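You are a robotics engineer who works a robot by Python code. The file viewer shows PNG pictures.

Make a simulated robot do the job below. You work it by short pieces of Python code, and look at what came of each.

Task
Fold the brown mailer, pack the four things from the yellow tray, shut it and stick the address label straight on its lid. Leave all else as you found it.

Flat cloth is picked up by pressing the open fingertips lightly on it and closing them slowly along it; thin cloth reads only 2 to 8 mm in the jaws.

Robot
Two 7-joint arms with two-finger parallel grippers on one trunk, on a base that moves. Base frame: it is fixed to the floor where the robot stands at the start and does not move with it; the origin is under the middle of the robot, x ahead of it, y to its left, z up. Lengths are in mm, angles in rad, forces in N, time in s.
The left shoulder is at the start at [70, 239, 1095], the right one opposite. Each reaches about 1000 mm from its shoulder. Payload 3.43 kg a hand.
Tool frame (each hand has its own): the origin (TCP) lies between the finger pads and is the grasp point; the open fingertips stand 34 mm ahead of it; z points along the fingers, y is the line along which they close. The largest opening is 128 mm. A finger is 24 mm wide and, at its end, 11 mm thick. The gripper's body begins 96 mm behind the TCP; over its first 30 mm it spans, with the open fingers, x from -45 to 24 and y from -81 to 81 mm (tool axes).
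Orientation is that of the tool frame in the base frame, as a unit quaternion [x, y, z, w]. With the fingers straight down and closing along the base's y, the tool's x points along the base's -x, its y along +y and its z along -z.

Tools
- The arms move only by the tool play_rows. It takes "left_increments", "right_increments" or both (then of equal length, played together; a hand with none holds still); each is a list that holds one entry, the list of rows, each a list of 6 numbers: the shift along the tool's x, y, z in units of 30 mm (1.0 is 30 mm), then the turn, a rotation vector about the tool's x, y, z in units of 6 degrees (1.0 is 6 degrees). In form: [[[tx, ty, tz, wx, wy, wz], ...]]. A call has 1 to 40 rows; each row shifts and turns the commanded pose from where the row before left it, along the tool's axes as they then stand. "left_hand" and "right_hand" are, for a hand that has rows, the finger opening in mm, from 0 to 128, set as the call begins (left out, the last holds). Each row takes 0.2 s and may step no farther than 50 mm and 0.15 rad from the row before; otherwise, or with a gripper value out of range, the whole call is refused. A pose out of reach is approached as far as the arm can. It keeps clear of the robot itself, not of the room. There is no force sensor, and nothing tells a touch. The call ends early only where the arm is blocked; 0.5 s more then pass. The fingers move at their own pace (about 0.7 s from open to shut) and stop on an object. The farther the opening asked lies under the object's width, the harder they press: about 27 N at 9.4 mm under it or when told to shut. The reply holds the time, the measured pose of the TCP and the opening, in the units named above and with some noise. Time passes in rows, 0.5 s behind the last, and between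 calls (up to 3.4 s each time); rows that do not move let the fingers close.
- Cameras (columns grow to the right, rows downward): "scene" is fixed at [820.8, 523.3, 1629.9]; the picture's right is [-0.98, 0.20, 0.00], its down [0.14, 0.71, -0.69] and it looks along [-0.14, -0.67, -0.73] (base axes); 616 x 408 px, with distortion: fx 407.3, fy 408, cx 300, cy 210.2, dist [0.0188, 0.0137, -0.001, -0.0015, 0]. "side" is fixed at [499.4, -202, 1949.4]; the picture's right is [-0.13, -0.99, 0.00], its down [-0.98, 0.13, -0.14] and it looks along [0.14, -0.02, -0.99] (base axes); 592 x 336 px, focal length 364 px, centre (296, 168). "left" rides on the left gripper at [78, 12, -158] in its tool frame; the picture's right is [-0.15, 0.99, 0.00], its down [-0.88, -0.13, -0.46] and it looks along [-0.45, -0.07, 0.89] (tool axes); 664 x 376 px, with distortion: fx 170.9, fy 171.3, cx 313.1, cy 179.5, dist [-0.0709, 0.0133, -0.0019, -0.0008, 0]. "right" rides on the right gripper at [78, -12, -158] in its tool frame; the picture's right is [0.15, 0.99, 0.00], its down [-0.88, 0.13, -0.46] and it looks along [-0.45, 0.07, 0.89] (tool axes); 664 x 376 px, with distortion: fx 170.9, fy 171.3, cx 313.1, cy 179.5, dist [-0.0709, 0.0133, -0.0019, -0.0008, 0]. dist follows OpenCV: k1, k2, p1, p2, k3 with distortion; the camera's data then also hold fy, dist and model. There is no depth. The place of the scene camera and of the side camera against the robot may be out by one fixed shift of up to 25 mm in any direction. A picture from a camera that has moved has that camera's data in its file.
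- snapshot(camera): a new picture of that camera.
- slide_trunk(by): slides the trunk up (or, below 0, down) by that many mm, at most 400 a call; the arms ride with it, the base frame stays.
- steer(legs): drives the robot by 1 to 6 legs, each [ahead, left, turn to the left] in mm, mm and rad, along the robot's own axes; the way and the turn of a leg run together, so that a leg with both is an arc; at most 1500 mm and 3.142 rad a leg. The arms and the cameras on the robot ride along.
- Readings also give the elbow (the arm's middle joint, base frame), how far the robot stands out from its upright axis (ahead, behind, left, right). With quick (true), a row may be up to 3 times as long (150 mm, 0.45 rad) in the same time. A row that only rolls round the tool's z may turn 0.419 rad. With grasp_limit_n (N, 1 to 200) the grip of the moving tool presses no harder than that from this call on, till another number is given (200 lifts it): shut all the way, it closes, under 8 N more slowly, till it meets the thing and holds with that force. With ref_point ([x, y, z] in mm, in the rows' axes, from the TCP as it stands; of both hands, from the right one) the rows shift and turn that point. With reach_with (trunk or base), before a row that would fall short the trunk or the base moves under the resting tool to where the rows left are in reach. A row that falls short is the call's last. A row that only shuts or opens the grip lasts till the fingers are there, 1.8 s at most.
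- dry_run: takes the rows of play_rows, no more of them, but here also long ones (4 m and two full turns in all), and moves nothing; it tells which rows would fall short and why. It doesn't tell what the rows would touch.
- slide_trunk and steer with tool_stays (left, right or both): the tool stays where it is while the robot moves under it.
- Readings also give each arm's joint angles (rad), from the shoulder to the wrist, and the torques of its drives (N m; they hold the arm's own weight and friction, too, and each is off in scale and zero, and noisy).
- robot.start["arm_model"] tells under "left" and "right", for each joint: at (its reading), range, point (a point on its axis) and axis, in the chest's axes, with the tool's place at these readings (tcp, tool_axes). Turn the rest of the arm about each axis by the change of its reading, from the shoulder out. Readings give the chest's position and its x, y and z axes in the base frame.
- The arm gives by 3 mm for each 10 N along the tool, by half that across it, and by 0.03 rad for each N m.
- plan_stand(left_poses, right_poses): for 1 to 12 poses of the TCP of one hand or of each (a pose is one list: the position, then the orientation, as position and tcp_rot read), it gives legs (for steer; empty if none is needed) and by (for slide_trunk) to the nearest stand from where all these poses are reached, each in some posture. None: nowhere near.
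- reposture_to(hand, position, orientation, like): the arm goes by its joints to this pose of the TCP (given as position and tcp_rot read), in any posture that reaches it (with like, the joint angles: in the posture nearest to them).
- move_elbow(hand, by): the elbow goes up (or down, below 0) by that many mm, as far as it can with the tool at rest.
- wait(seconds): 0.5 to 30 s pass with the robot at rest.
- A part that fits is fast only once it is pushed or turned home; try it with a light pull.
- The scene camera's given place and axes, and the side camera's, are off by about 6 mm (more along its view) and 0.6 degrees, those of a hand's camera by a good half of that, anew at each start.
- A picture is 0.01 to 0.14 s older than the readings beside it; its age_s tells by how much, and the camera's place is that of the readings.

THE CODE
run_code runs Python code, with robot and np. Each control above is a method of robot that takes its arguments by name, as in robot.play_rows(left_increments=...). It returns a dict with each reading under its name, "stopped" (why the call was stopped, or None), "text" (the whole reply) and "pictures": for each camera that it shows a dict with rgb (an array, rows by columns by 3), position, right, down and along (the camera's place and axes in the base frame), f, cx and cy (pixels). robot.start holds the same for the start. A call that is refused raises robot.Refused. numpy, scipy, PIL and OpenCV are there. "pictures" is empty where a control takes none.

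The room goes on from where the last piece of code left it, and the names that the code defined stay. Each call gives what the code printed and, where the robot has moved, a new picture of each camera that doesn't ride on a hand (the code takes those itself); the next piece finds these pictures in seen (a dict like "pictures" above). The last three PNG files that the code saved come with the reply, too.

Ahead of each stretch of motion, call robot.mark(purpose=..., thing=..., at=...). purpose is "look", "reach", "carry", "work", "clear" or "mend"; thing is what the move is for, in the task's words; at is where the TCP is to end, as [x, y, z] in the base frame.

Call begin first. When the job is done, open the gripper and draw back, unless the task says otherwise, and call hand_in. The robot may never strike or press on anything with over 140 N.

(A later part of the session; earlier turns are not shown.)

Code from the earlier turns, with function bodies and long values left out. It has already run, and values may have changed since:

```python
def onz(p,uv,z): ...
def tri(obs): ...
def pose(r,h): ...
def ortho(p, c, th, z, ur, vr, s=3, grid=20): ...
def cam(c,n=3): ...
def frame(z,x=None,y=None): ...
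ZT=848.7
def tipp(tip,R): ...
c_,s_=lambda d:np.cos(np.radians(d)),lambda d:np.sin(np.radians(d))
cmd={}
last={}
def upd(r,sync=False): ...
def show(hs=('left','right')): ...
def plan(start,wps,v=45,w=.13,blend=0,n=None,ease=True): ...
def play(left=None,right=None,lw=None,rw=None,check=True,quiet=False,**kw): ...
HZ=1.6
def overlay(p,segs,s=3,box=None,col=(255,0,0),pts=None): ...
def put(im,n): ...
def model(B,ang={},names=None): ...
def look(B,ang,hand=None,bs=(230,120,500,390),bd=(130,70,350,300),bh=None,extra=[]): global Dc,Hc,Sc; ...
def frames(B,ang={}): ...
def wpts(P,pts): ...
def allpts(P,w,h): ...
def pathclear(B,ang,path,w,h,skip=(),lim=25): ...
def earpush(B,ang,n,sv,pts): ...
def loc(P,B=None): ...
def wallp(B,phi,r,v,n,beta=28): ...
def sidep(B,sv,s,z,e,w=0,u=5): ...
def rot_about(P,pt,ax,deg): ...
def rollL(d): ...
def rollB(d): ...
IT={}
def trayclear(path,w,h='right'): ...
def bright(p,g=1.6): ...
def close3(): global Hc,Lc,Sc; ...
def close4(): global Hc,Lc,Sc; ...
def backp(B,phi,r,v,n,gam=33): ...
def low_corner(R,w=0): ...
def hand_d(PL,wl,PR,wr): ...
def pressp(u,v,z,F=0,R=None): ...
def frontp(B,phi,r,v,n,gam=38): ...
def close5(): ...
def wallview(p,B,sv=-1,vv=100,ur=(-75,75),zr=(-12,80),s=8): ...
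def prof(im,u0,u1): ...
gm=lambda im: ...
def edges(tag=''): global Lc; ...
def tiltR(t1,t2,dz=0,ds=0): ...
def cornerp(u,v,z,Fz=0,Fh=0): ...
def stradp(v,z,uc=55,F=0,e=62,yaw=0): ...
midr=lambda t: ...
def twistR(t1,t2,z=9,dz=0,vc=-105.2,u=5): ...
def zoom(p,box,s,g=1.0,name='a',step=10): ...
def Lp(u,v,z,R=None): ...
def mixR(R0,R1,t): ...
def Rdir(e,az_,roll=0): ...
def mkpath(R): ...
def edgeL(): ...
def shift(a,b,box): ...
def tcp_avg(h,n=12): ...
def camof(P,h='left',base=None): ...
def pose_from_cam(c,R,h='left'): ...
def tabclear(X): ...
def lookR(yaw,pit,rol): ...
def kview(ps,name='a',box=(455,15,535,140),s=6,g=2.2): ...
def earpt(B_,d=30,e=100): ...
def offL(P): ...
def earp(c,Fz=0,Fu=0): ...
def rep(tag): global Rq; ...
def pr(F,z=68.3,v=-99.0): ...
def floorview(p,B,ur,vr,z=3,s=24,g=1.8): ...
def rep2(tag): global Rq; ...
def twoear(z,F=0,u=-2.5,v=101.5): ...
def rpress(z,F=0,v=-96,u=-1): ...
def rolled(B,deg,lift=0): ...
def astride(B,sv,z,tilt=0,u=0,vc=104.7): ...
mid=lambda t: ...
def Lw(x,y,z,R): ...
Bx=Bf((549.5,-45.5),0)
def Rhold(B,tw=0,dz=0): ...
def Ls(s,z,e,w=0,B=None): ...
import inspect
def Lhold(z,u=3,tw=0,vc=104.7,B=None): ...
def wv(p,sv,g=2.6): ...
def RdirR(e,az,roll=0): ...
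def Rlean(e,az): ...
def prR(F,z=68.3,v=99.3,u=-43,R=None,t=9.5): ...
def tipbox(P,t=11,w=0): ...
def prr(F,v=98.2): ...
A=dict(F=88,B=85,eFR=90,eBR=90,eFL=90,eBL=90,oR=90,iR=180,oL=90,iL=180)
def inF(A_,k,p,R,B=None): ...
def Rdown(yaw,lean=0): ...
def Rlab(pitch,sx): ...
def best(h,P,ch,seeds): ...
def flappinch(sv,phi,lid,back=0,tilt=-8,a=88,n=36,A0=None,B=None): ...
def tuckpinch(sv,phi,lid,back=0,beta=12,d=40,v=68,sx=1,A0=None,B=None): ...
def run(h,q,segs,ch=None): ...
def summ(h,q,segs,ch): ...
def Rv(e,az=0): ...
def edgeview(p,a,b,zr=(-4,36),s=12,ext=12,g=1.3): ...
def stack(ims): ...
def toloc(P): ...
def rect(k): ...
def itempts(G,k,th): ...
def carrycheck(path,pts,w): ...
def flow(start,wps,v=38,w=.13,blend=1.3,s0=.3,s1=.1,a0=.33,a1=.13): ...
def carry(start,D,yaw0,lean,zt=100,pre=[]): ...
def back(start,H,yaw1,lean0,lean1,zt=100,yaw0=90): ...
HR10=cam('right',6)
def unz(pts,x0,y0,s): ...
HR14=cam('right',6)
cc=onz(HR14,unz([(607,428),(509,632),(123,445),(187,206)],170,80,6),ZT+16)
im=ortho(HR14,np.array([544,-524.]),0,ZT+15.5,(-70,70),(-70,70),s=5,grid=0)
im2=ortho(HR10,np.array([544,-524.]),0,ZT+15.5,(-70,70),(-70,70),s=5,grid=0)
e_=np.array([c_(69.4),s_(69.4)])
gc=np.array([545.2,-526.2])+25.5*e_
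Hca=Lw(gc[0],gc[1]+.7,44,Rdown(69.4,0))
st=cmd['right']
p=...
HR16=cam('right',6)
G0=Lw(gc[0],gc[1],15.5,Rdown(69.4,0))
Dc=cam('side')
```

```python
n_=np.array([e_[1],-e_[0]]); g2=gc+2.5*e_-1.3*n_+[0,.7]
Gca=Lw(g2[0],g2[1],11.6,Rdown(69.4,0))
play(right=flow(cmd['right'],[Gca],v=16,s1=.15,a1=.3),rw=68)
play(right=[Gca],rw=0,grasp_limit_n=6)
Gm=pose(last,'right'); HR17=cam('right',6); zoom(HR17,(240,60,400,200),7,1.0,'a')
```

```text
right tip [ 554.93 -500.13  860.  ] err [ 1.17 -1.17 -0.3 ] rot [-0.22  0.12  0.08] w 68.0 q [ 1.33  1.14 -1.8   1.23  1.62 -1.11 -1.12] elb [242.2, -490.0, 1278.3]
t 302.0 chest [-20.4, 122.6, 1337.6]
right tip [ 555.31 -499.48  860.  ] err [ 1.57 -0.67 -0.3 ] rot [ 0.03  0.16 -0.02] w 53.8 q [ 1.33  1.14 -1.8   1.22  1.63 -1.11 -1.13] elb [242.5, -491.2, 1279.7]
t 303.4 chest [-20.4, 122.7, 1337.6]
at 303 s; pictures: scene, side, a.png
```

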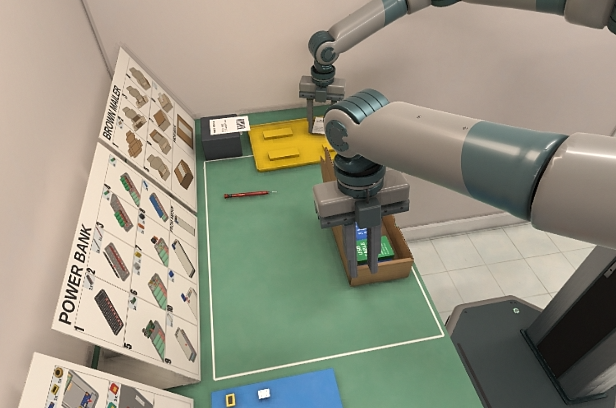

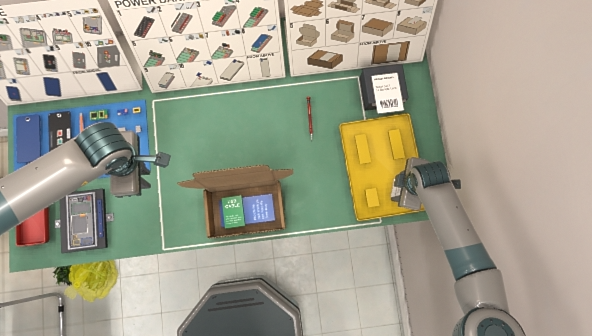

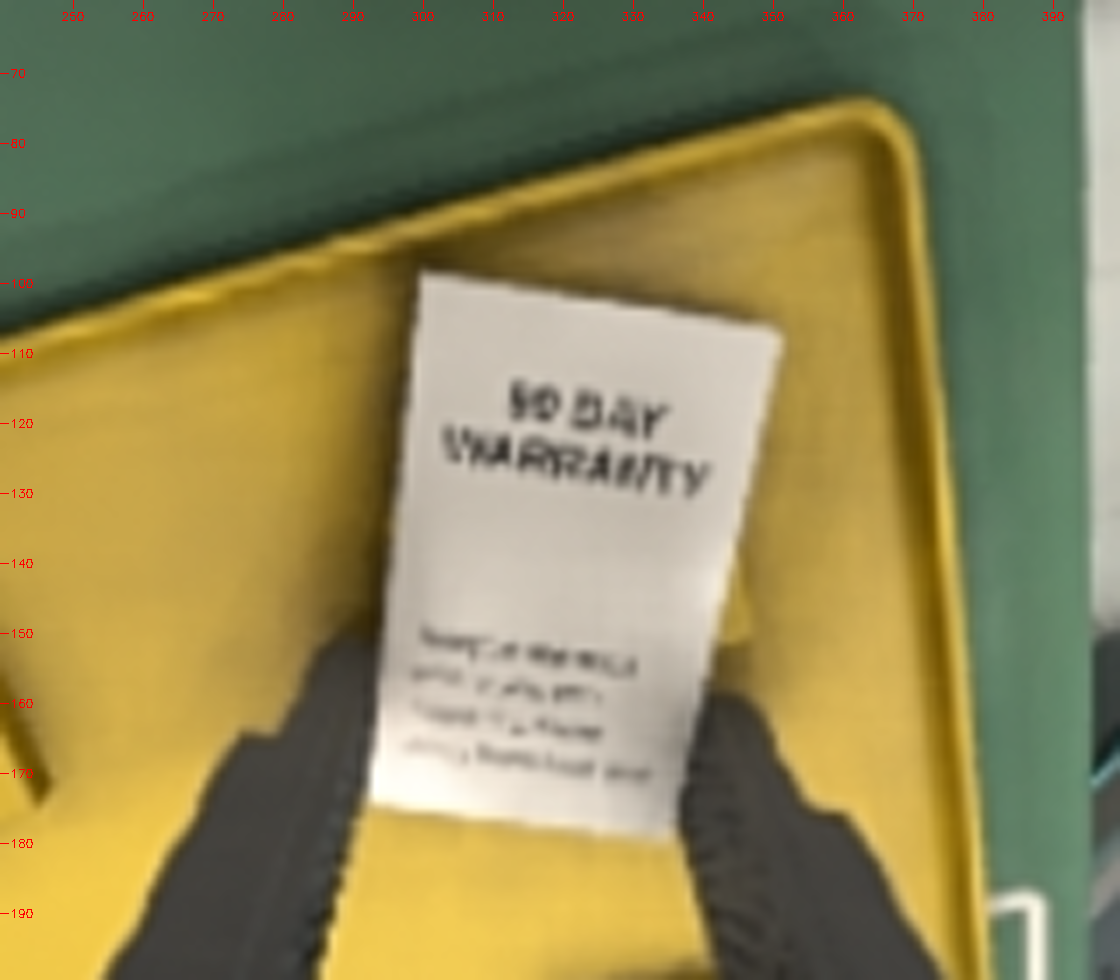

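```python
ic=itempts(Gm,'card',1); print(np.round(ic.min(0),1),np.round(ic.max(0),1))
Dca=Lp(.5,-15,15.8,Rdown(90,0))
p=flow(cmd['right'],[Lw(g2[0],g2[1]+10,70,Rdown(70,0)),Lp(-8,-265,100,Rdown(80,0)),Lp(-14,-110,100,Rdown(90,0)),Lp(0,-16,88,Rdown(90,0)),Dca],v=38,s0=.15,a0=.25,s1=.05,a1=.12)
print(len(p),carrycheck(p,ic,54))
robot.mark(purpose='carry',thing='warranty card',at=Dca[0].round().tolist())
play(right=p)
HR18=cam('right',4); zoom(HR18,(200,30,440,240),5,1.3,'a')
```

```text
[-14.8 -27.   29.2] [72.1 27.1 30.4]
20 {'table': 15.8, 'tuck': 21.8, 'eFR': 18.4, 'eBR': 17.9, 'lid': 17.6, 'oR': 20.8, 'iR': 13.8, 'F': 25.1, 'B': 27.1}
right tip [548.7 -61.3 866.4] err [-1.3 -0.8  1.9] rot [ 0.    0.   -0.08] w 53.8 q [ 1.38  0.63 -1.84  1.77  1.33 -1.23 -0.37] elb [399.2, -341.6, 1258.7]
t 307.9 chest [-21.1, 124.2, 1335.8]
at 308 s; pictures: scene, side, a.png
```

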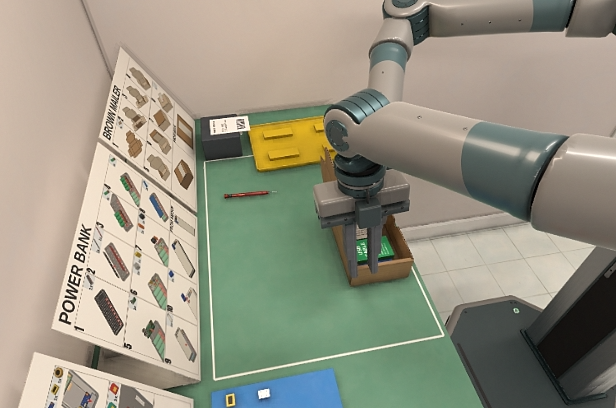

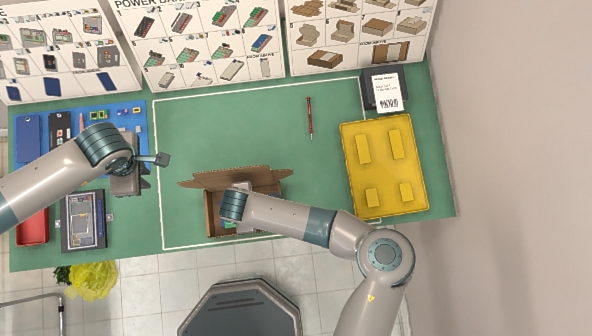

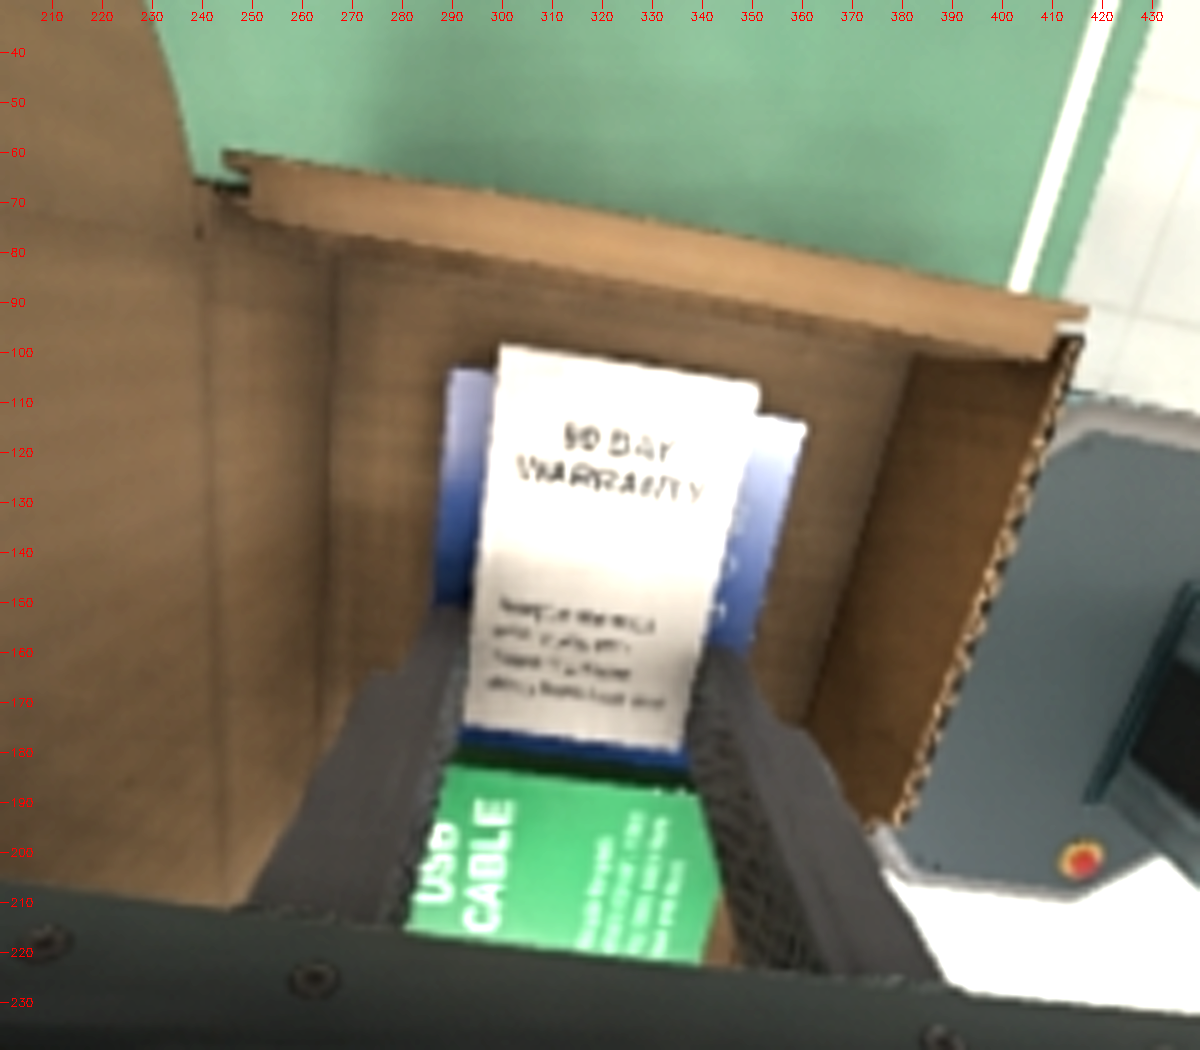

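```python
def tuckpinch(sv,phi,lid,back=0,beta=-18,d=40,v=66,sx=-1,A0=None,B=None):
    z=np.array([-s_(beta),-sv*c_(beta),0]); R=frame(z,x=[sx,0,0])
    return inF(dict(A0 or A,lid=lid,tuck=phi),'tuck',np.array([259+d,sv*v,HZ])-back*z,R,B)
def vee(lid,phi,dB,w=56,v=-12,back=0,A0=None,B=None):
    B=B or Bx; F=frames(B,dict(A0 or A,lid=lid,tuck=phi))
    pt=lambda k,x:(F[k]@np.array([x,v,HZ-1.5,1]))[:3]
    Pb=pt('tuck',259+dB); ds=np.linspace(0,110,1101); dd=np.array([np.linalg.norm(pt('lid',259-d)-Pb) for d in ds]); i=np.where(dd<=w)[0].max(); Pa=pt('lid',259-ds[i])
    y=(Pa-Pb)/np.linalg.norm(Pa-Pb); x=-B[1][:,1]; z=np.cross(x,y); z*=-np.sign(z[2]); R=frame(z,x=x)
    return tipp((Pa+Pb)/2-back*z,R)
for a_ in ((60,78,40),(63,106,32),(76,104,32)): P=vee(*a_); print(toloc(P),np.round(P[1][:,2],2))
qL=np.array(last['left_joint angles']); qR=np.array(last['right_joint angles'])
Lt=plan(flappinch(1,95,60),[flappinch(1,95,60,36),(flappinch(1,95,60,50)[0]+[0,40,0],mixR(flappinch(1,95,60)[1],tuckpinch(1,0,60)[1],.25)),tuckpinch(1,0,60,58),tuckpinch(1,0,60)],v=25)
Rt=plan(flappinch(-1,95,60),[flappinch(-1,95,60,36),(flappinch(-1,95,60,50)[0]+[0,-45,0],flappinch(-1,95,60)[1]),vee(60,78,40,back=90,v=-60)],v=25)
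for ch in ([-21,124,1335],[-70,124,1335],[-70,70,1335],[-90,70,1335],[-90,70,1280],[-110,40,1300]):
    q,a=summ('left',qL,[plan(cmd['left'],[flappinch(1,0,0,60),flappinch(1,0,0)]),[flappinch(1,f,0) for f in range(0,96,8)],[flappinch(1,95,l) for l in range(0,61,6)],Lt,[tuckpinch(1,f,60) for f in range(0,81,8)]],ch)
    q,c=summ('right',qR,[plan(cmd['right'],[flappinch(-1,0,0,60),flappinch(-1,0,0)])[-6:],[flappinch(-1,f,0) for f in range(0,96,8)],[flappinch(-1,95,l) for l in range(0,61,6)],Rt,
        plan(Rt[-1],[vee(60,78,40),vee(76,104,32)]),plan(Lp(-40,-20,100,Rv(80)),[Lw(720,-499,90,Rv(10)),Lw(795,-499,74,Rv(7))]),plan(Lw(760,-499,110,Rv(7)),[Lp(-37,0,80,Rv(7))])],ch)
    print(ch,'\n L',a,'\n R',c)
```

```text
[-36.9 -12.  117.8] [ 0.19 -0.   -0.98]
[-20.2 -12.  104.5] [ 0.07 -0.   -1.  ]
[-28. -12.  83.] [ 0.29 -0.   -0.96]
[-21, 124, 1335] 
 L 0.37/320 0.38/326 0.27/319 0.23/321 0.81/509 
 R 0.41/-355 0.41/-356 0.15/-461 0.02/-503 0.27/-422 0.36/-513 0.37/-474
[-70, 124, 1335] 
 L 0.27/279 0.29/286 0.26/288 0.24/340 0.74/479 
 R 0.41/-326 0.39/-320 0.27/-451 0.14/-493 0.43/-408 0.45/-497 0.45/-445
[-70, 70, 1335] 
 L 0.41/284 0.43/290 0.18/293 0.17/345 0.80/464 
 R 0.41/-344 0.40/-343 0.27/-465 0.12/-514 0.45/-420 0.50/-541 0.48/-498
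[-90, 70, 1335] 
 L 0.36/264 0.38/270 0.18/272 0.18/350 0.75/450 
 R 0.40/-331 0.38/-326 0.33/-461 0.17/-510 0.51/-415 0.56/-533 0.52/-489
[-90, 70, 1280] 
 L 0.35/264 0.37/274 0.30/275 0.29/348 0.82/471 
 R 0.34/-335 0.34/-328 0.25/-466 0.10/-515 0.51/-415 0.51/-545 0.38/-520
[-110, 40, 1300] 
 L 0.36/241 0.37/250 0.22/252 0.21/358 0.71/439 
 R 0.36/-328 0.34/-319 0.34/-465 0.18/-517 0.58/-414 0.59/-556 0.50/-525
at 308 s; pictures: none, as the robot has not moved
```

```python
def oL_(P): return (P[0]+[-.6,-2.5,-2.3],P[1])
def oR_(P): return (P[0]+[1.0,.7,-.3],P[1])
HfL=oL_(flappinch(1,0,0,48)); HfR=oR_(flappinch(-1,0,0,48))
st=cmd['right']; Pa=Lp(0,-17,62,Rdown(90,0))
pall=flow(st,[Lp(0,-22,105,Rdown(90,0)),Lp(14,-118,205,mixR(Rdown(90,0),HfR[1],.7)),(HfR[0]+[0,0,8],HfR[1]),HfR],v=36,s0=.1,a0=.25,s1=.15,a1=.25)
k=4; print([toloc(P).tolist() for P in pall])
print(pathclear(Bx,A,pall[:k],64,'right',('base',)),pathclear(Bx,A,pall[k:],64,'right',('base',)),pathclear(Bx,A,pall[k:],24,'right',('base',)))
pL=flow(cmd['left'],[HfL],v=14); print(len(pL),pathclear(Bx,A,pL,24,'left',lim=40),hand_d(HfL,24,HfR,24),min(hand_d(cmd['left'],24,P,64)[0] for P in pall))
```

```text
[[0.5, -15.6, 23.1], [0.4, -16.8, 38.3], [0.2, -18.6, 61.4], [0.2, -21.9, 92.2], [2.3, -38.0, 121.6], [5.8, -61.6, 146.2], [9.2, -85.2, 170.8], [14.0, -108.7, 195.2], [39.7, -120.6, 205.7], [64.2, -123.0, 206.4], [80.8, -124.7, 205.3], [84.8, -125.1, 199.1]]
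{'F': 20.5, 'B': 22.8, 'lid': 18.3, 'tuck': 21.9, 'table': 23.1} {'tuck': 12.7, 'lid': 14.5, 'dR': 18.5} {'tuck': 15.1, 'lid': 17.9, 'dR': 19.7}
11 {'dL': 18.0, 'lid': 19.0, 'tuck': 17.9} (np.float64(48.4), array([106.,  -6., 400.])) 83.3
at 308 s; pictures: none, as the robot has not moved
```

```python
robot.mark(purpose='clear',thing='warranty card',at=pall[3][0].round().tolist())
play(right=[st]+pall[:4],rw=64,grasp_limit_n=200,quiet=True)
pR=flow(pall[3],[Lp(2,-36,122,Rdown(90,0)),Lp(14,-118,207,mixR(Rdown(90,0),HfR[1],.7)),(HfR[0]+[-6,0,10],HfR[1]),HfR],v=30,s0=.3,s1=.15,a1=.25)
pL=plan(cmd['left'],[HfL],n=len(pR))
print(pathclear(Bx,A,pR,30,'right',('base',)))
robot.mark(purpose='reach',thing='brown mailer: dust flaps',at=flappinch(-1,0,0)[0].round().tolist())
play(left=pL,right=pR,lw=24,rw=24)
r=robot.steer(legs=[[-55,-25,0]],tool_stays='both'); upd(r); print(r['stopped']); show(); print(r['text'][-400:])
look(Bx,A)
HL=cam('left',4); HR=cam('right',4)
put(np.vstack([overlay(p_,list(model(Bx,A).values()),4,(160,90,460,240)) for p_ in (HL,HR)]),'c')
```

```text
{'tuck': 15.8, 'lid': 19.4, 'dR': 21.5}
left tip [ 633.45   80.8  1045.58] err [ 0.66  2.81 -0.22] rot [ 0.27 -0.12 -0.16] w 24.2 q [ 1.71 -0.03 -1.89  1.11 -1.29  1.51 -0.49] elb [468.9, 321.4, 1380.9]
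right tip [ 633.55 -170.52 1047.04] err [-0.84 -0.01 -0.72] rot [ 0.22 -0.1   0.38] w 24.5 q [ 1.67  0.67 -1.78  1.5   1.62 -1.59 -0.76] elb [398.9, -354.2, 1362.8]
t 312.1 chest [-18.8, 123.3, 1331.8]
None
left tip [ 632.1    78.65 1045.29] err [-0.64  0.61 -0.52] rot [ 0.35 -0.03 -0.24] w 24.2 q [ 1.67 -0.07 -1.89  0.85 -1.31  1.56 -0.7 ] elb [412.7, 280.7, 1365.1]
right tip [ 631.7  -170.17 1047.84] err [-2.74  0.39  0.08] rot [ 0.14 -0.18  0.39] w 24.5 q [ 1.66  0.52 -1.78  1.25  1.64 -1.59 -0.87] elb [371.7, -327.1, 1357.2]
t 313.9 chest [-76.3, 98.1, 1333.8]
22, -1.78, 1.25, 1.641, -1.588, -0.867]
right_joint torques: [28.04, -0.76, 7.21, -1.57, -0.07, -0.16, -0.12]
right_elbow: [371.7, -327.1, 1357.2]
trunk travel left (down, up): [-813.0, 127.0]
robot x, y, heading: [-81.9, 102.1, -0.004]
stands out: [795.0, 299.0, 301.0, 509.0]
chest position: [-76.3, 98.1, 1333.8]
chest axes: [[1.0, 0.0001, -0.0045], [-0.0001, 1.0, 0.0015], [0.0045, -0.0015, 1.0]]
at 314 s; pictures: scene, side, a.png, b.png, c.png
```

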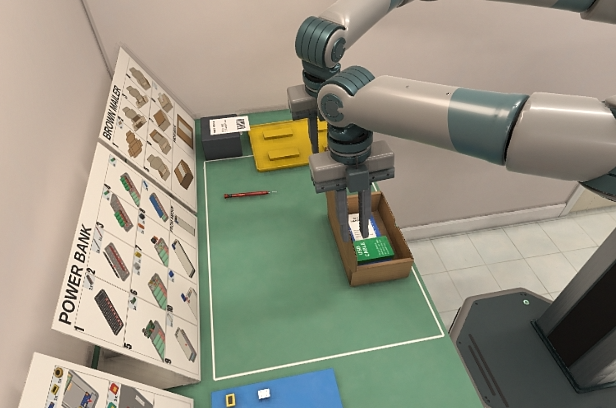

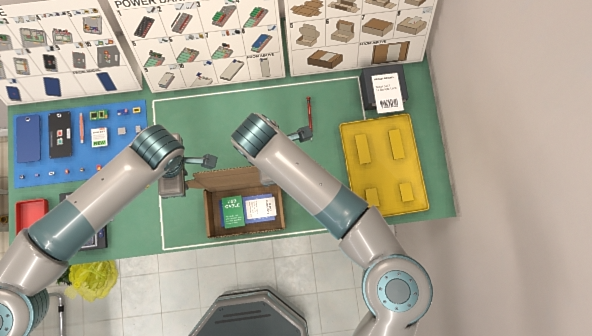

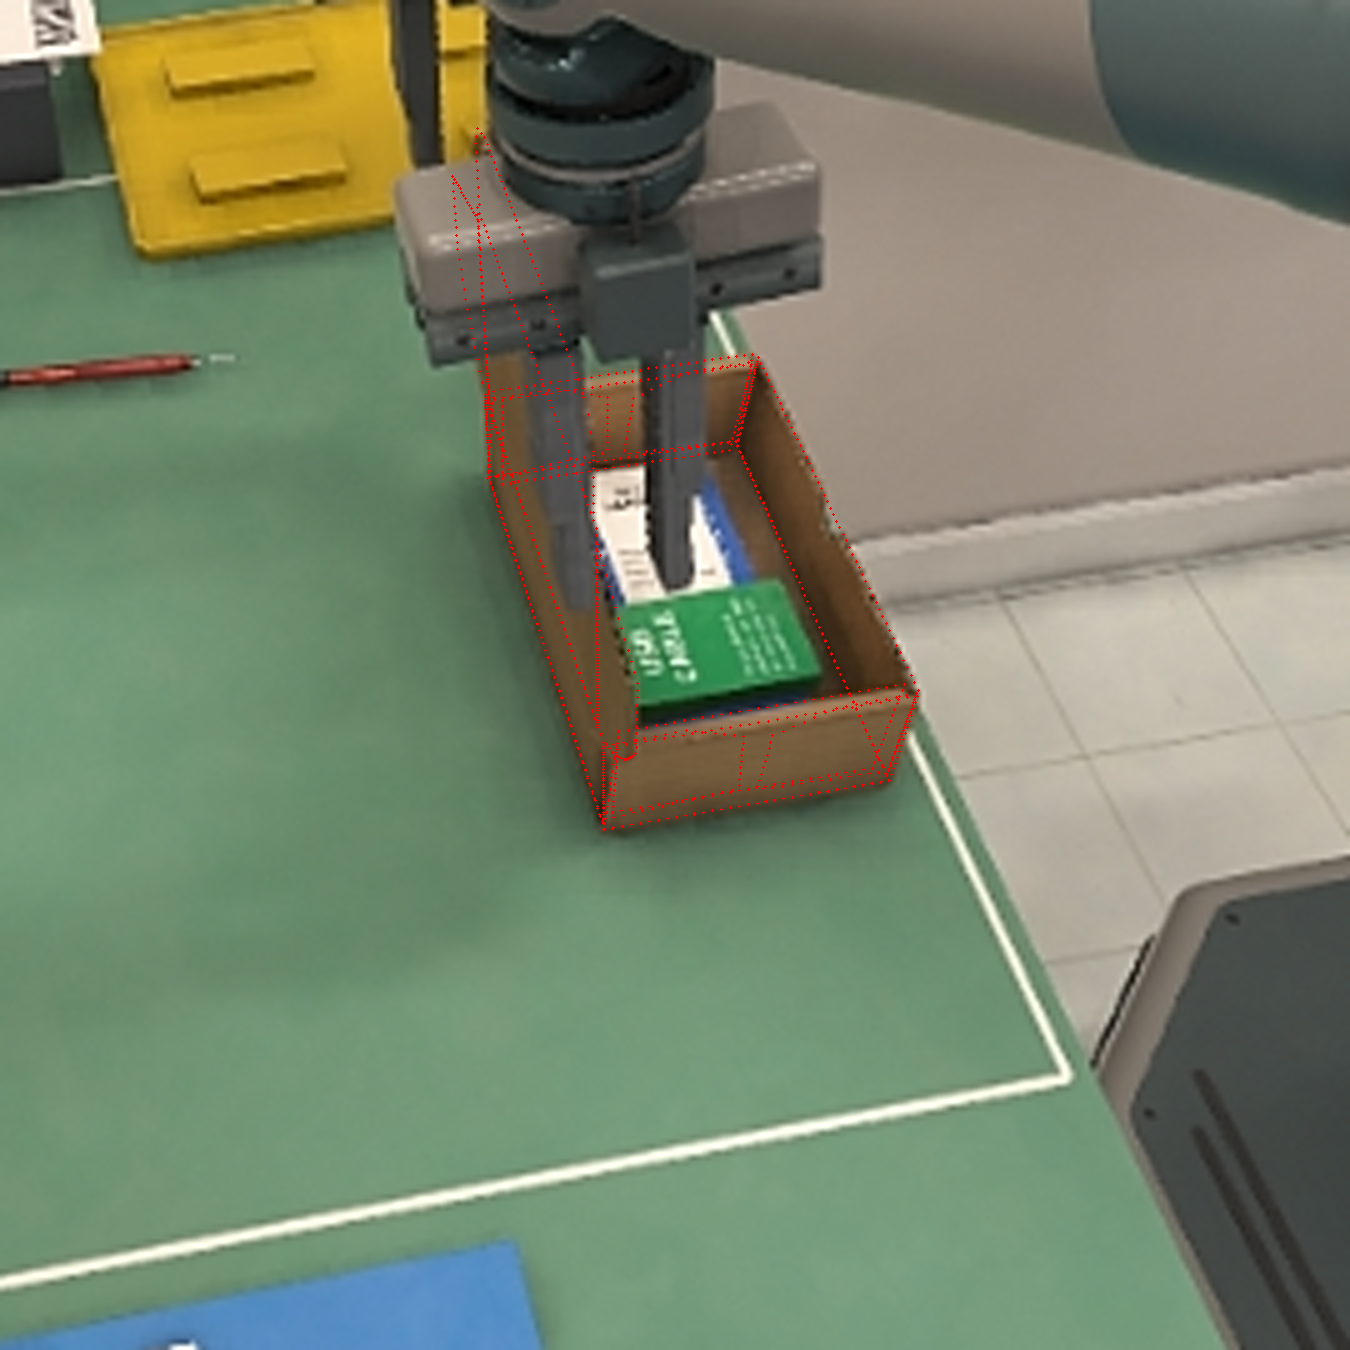

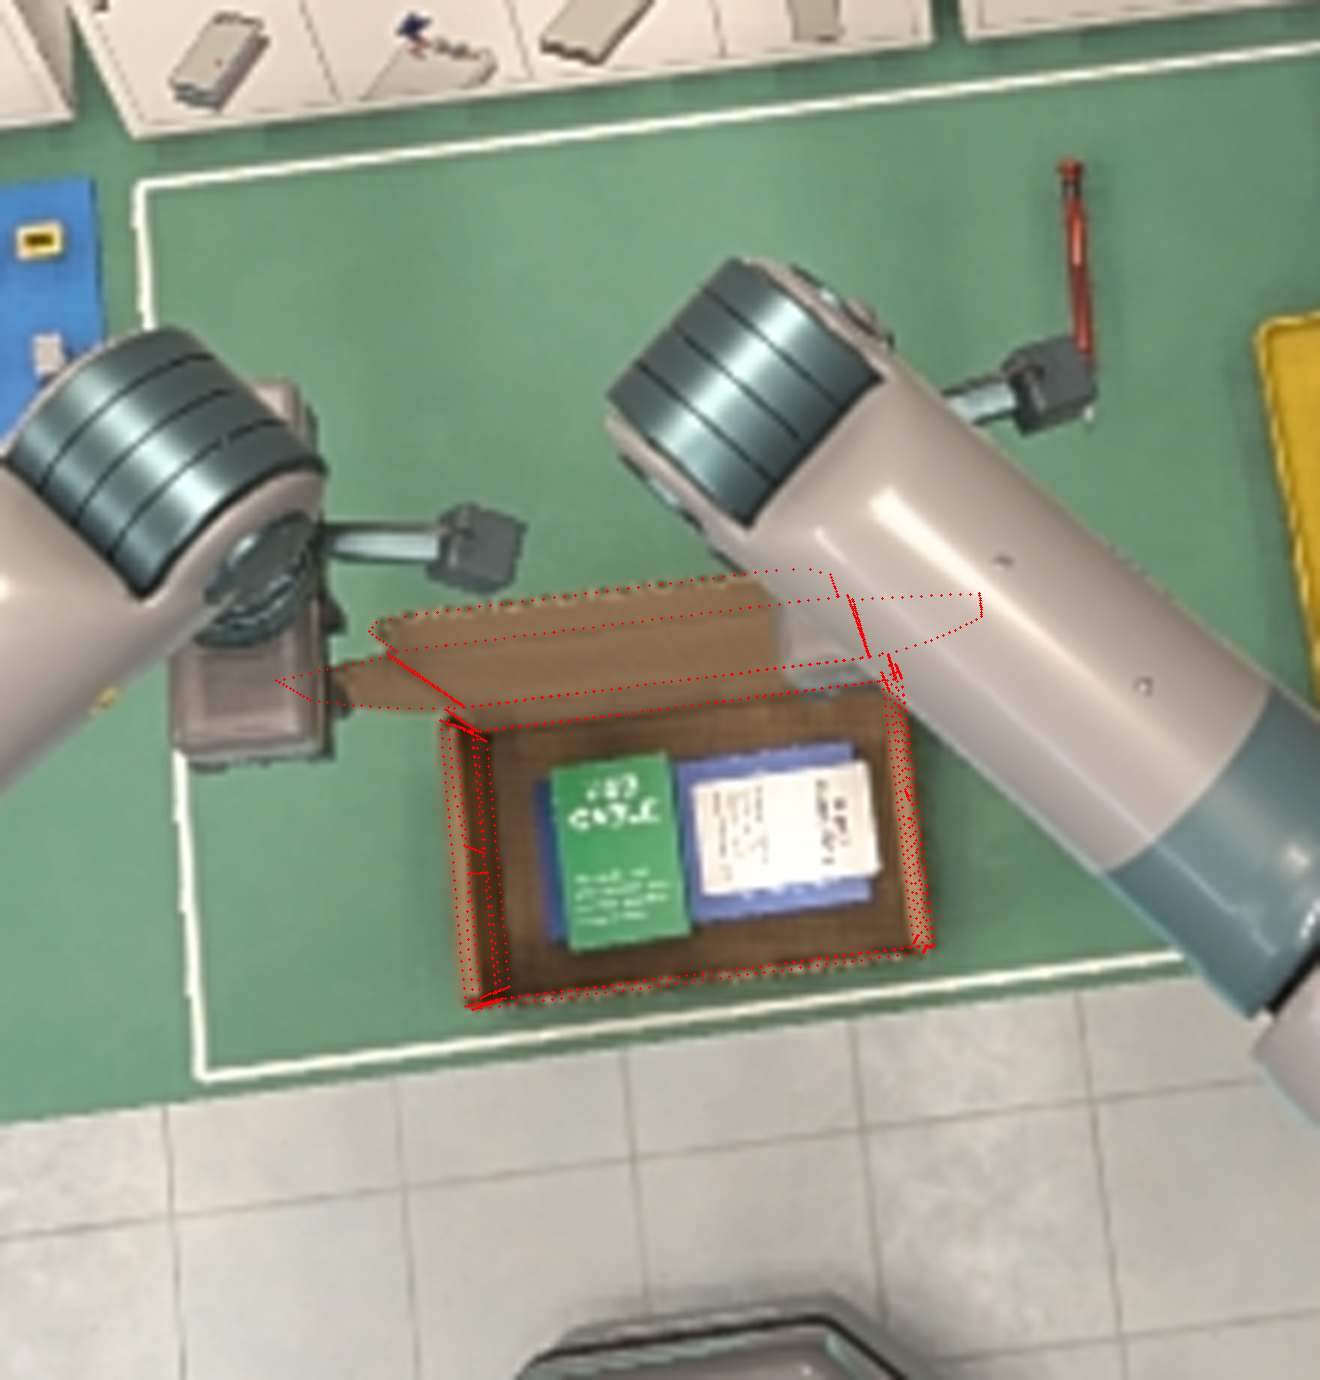

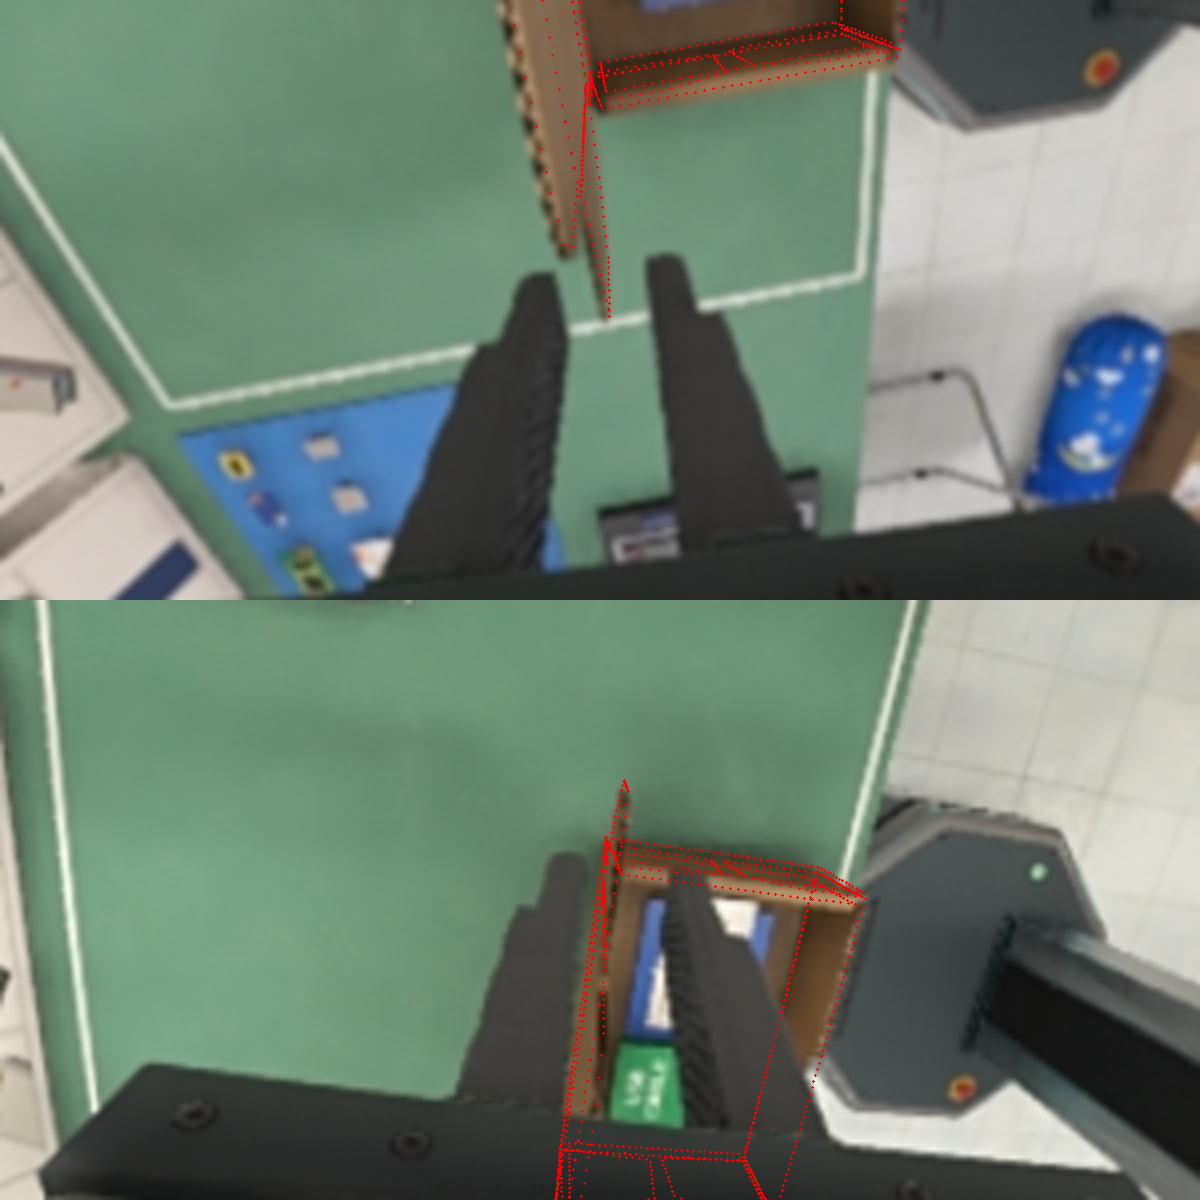

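```python
dL_=np.array([.6,-.8,-.3]); dR_=np.array([2.4,-.2,-.1])
def oL_(P): return (P[0]+dL_,P[1])
def oR_(P): return (P[0]+dR_,P[1])
GL=oL_(flappinch(1,0,0)); GR=oR_(flappinch(-1,0,0))
robot.mark(purpose='reach',thing='brown mailer: dust flaps',at=GR[0].round().tolist())
play(left=plan(cmd['left'],[GL],n=5),right=plan(cmd['right'],[GR],n=5),lw=24,rw=24)
for h,sv in (('left',1),('right',-1)): print(h,np.round(pose(last,h)[0]-flappinch(sv,0,0)[0],1))
HL=cam('left',4); HR=cam('right',4)
put(np.vstack([overlay(p_,[model(Bx,A)[k] for k in ('dL','dR','tuck')],7,(250,120,390,210)) for p_ in (HL,HR)]),'c')
```

```text
left tip [ 627.75   87.7  1000.58] err [-2.09  1.33  0.13] rot [ 0.27 -0.12 -0.16] w 24.2 q [ 1.62 -0.05 -1.91  0.89 -1.34  1.5  -0.68] elb [416.6, 290.3, 1340.8]
right tip [ 628.8  -177.67  998.64] err [-2.89  0.47 -1.97] rot [ 0.14 -0.18  0.39] w 24.5 q [ 1.59  0.54 -1.78  1.25  1.59 -1.53 -0.87] elb [370.8, -326.5, 1333.3]
t 316.0 chest [-74.7, 98.8, 1332.8]
left [-1.5  0.5 -0.2]
right [-0.5  0.3 -2.1]
at 316 s; pictures: scene, side, c.png
```

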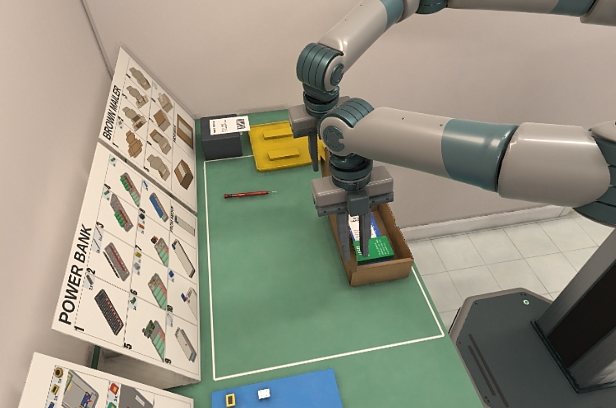

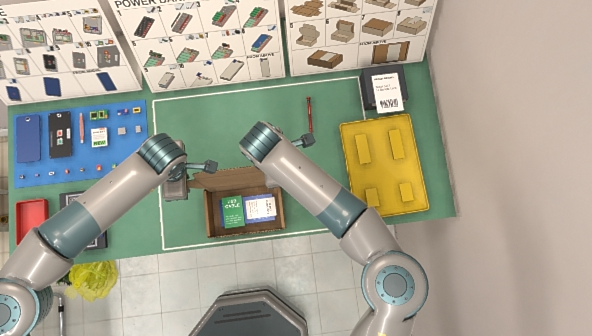

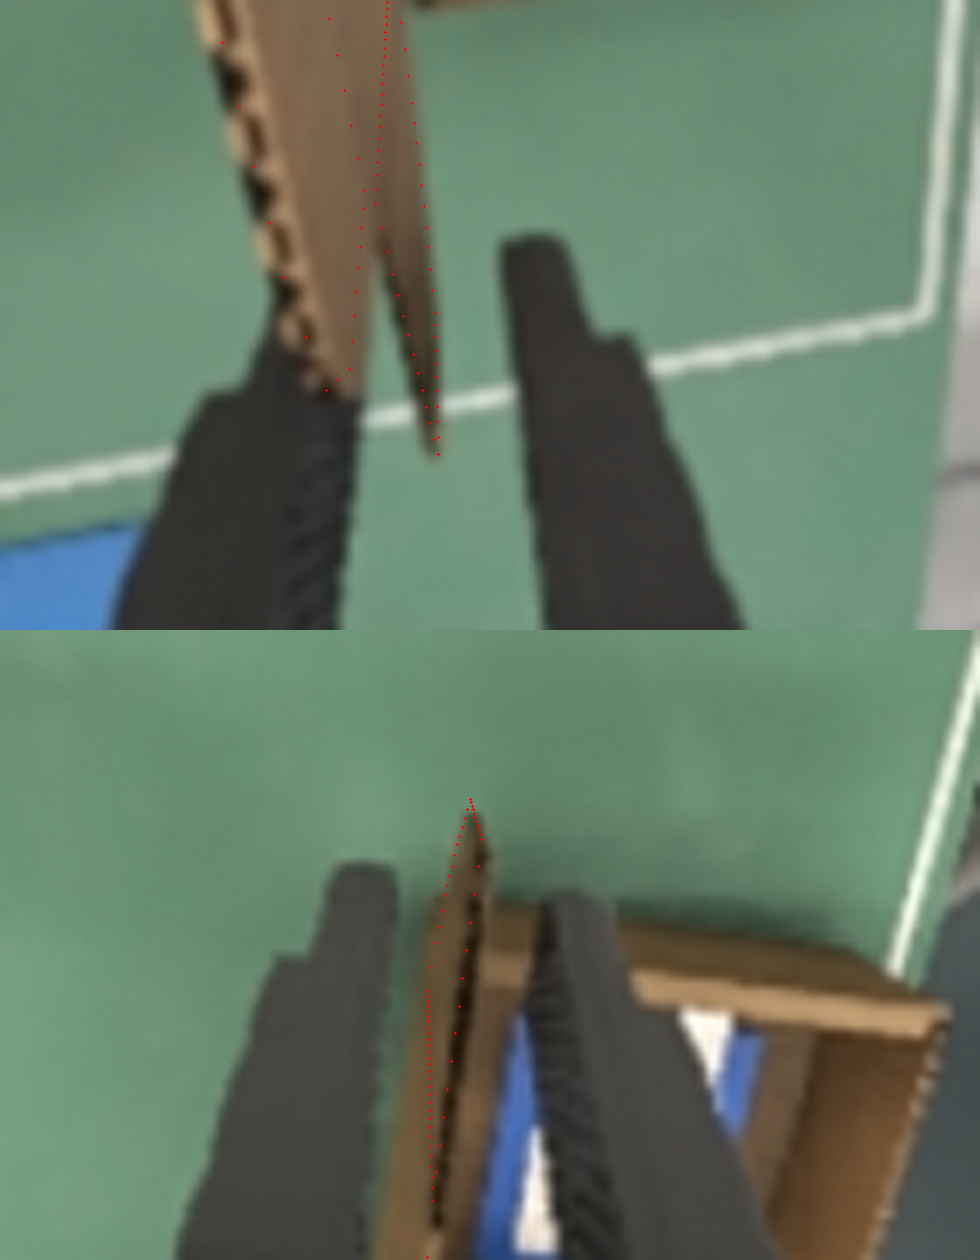

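```python
play(left=[GL],right=[GR],lw=0,rw=0,grasp_limit_n=10,quiet=True); print(last['left_width'],last['right_width'])
def ease(n):
    sp=np.ones(n); sp[0]=sp[-1]=.33; sp[1]=sp[-2]=.67; return np.cumsum(sp)/sp.sum()
E=ease(14)
pL=[oL_(flappinch(1,95*t,14*t*t)) for t in E]; pR=[oR_(flappinch(-1,95*t,14*t*t)) for t in E]
robot.mark(purpose='work',thing='brown mailer: dust flaps',at=pR[-1][0].round().tolist())
play(left=pL,right=pR)
A1=dict(A,dL=95,dR=95,lid=14)
look(Bx,A1)
HL=cam('left',4); HR=cam('right',4)
put(np.vstack([overlay(p_,list(model(Bx,A1).values()),4,(160,90,460,240)) for p_ in (HL,HR)]),'c')
```

```text
2.4 2.2
left tip [569.15  49.12 995.9 ] err [-3.69  1.83  1.84] rot [ 0.4   0.1  -0.47] w 2.4 q [ 1.72  0.06 -2.01  1.33 -1.32  1.18  1.28] elb [414.6, 334.6, 1382.2]
right tip [ 573.03 -138.92  994.51] err [-1.69  0.17  0.24] rot [-0.06 -0.03  0.47] w 2.2 q [ 1.59  0.69 -1.78  1.63  1.57 -1.35  1.01] elb [338.7, -388.7, 1336.7]
t 321.8 chest [-75.3, 99.0, 1333.0]
at 322 s; pictures: scene, side, a.png, b.png, c.png
```

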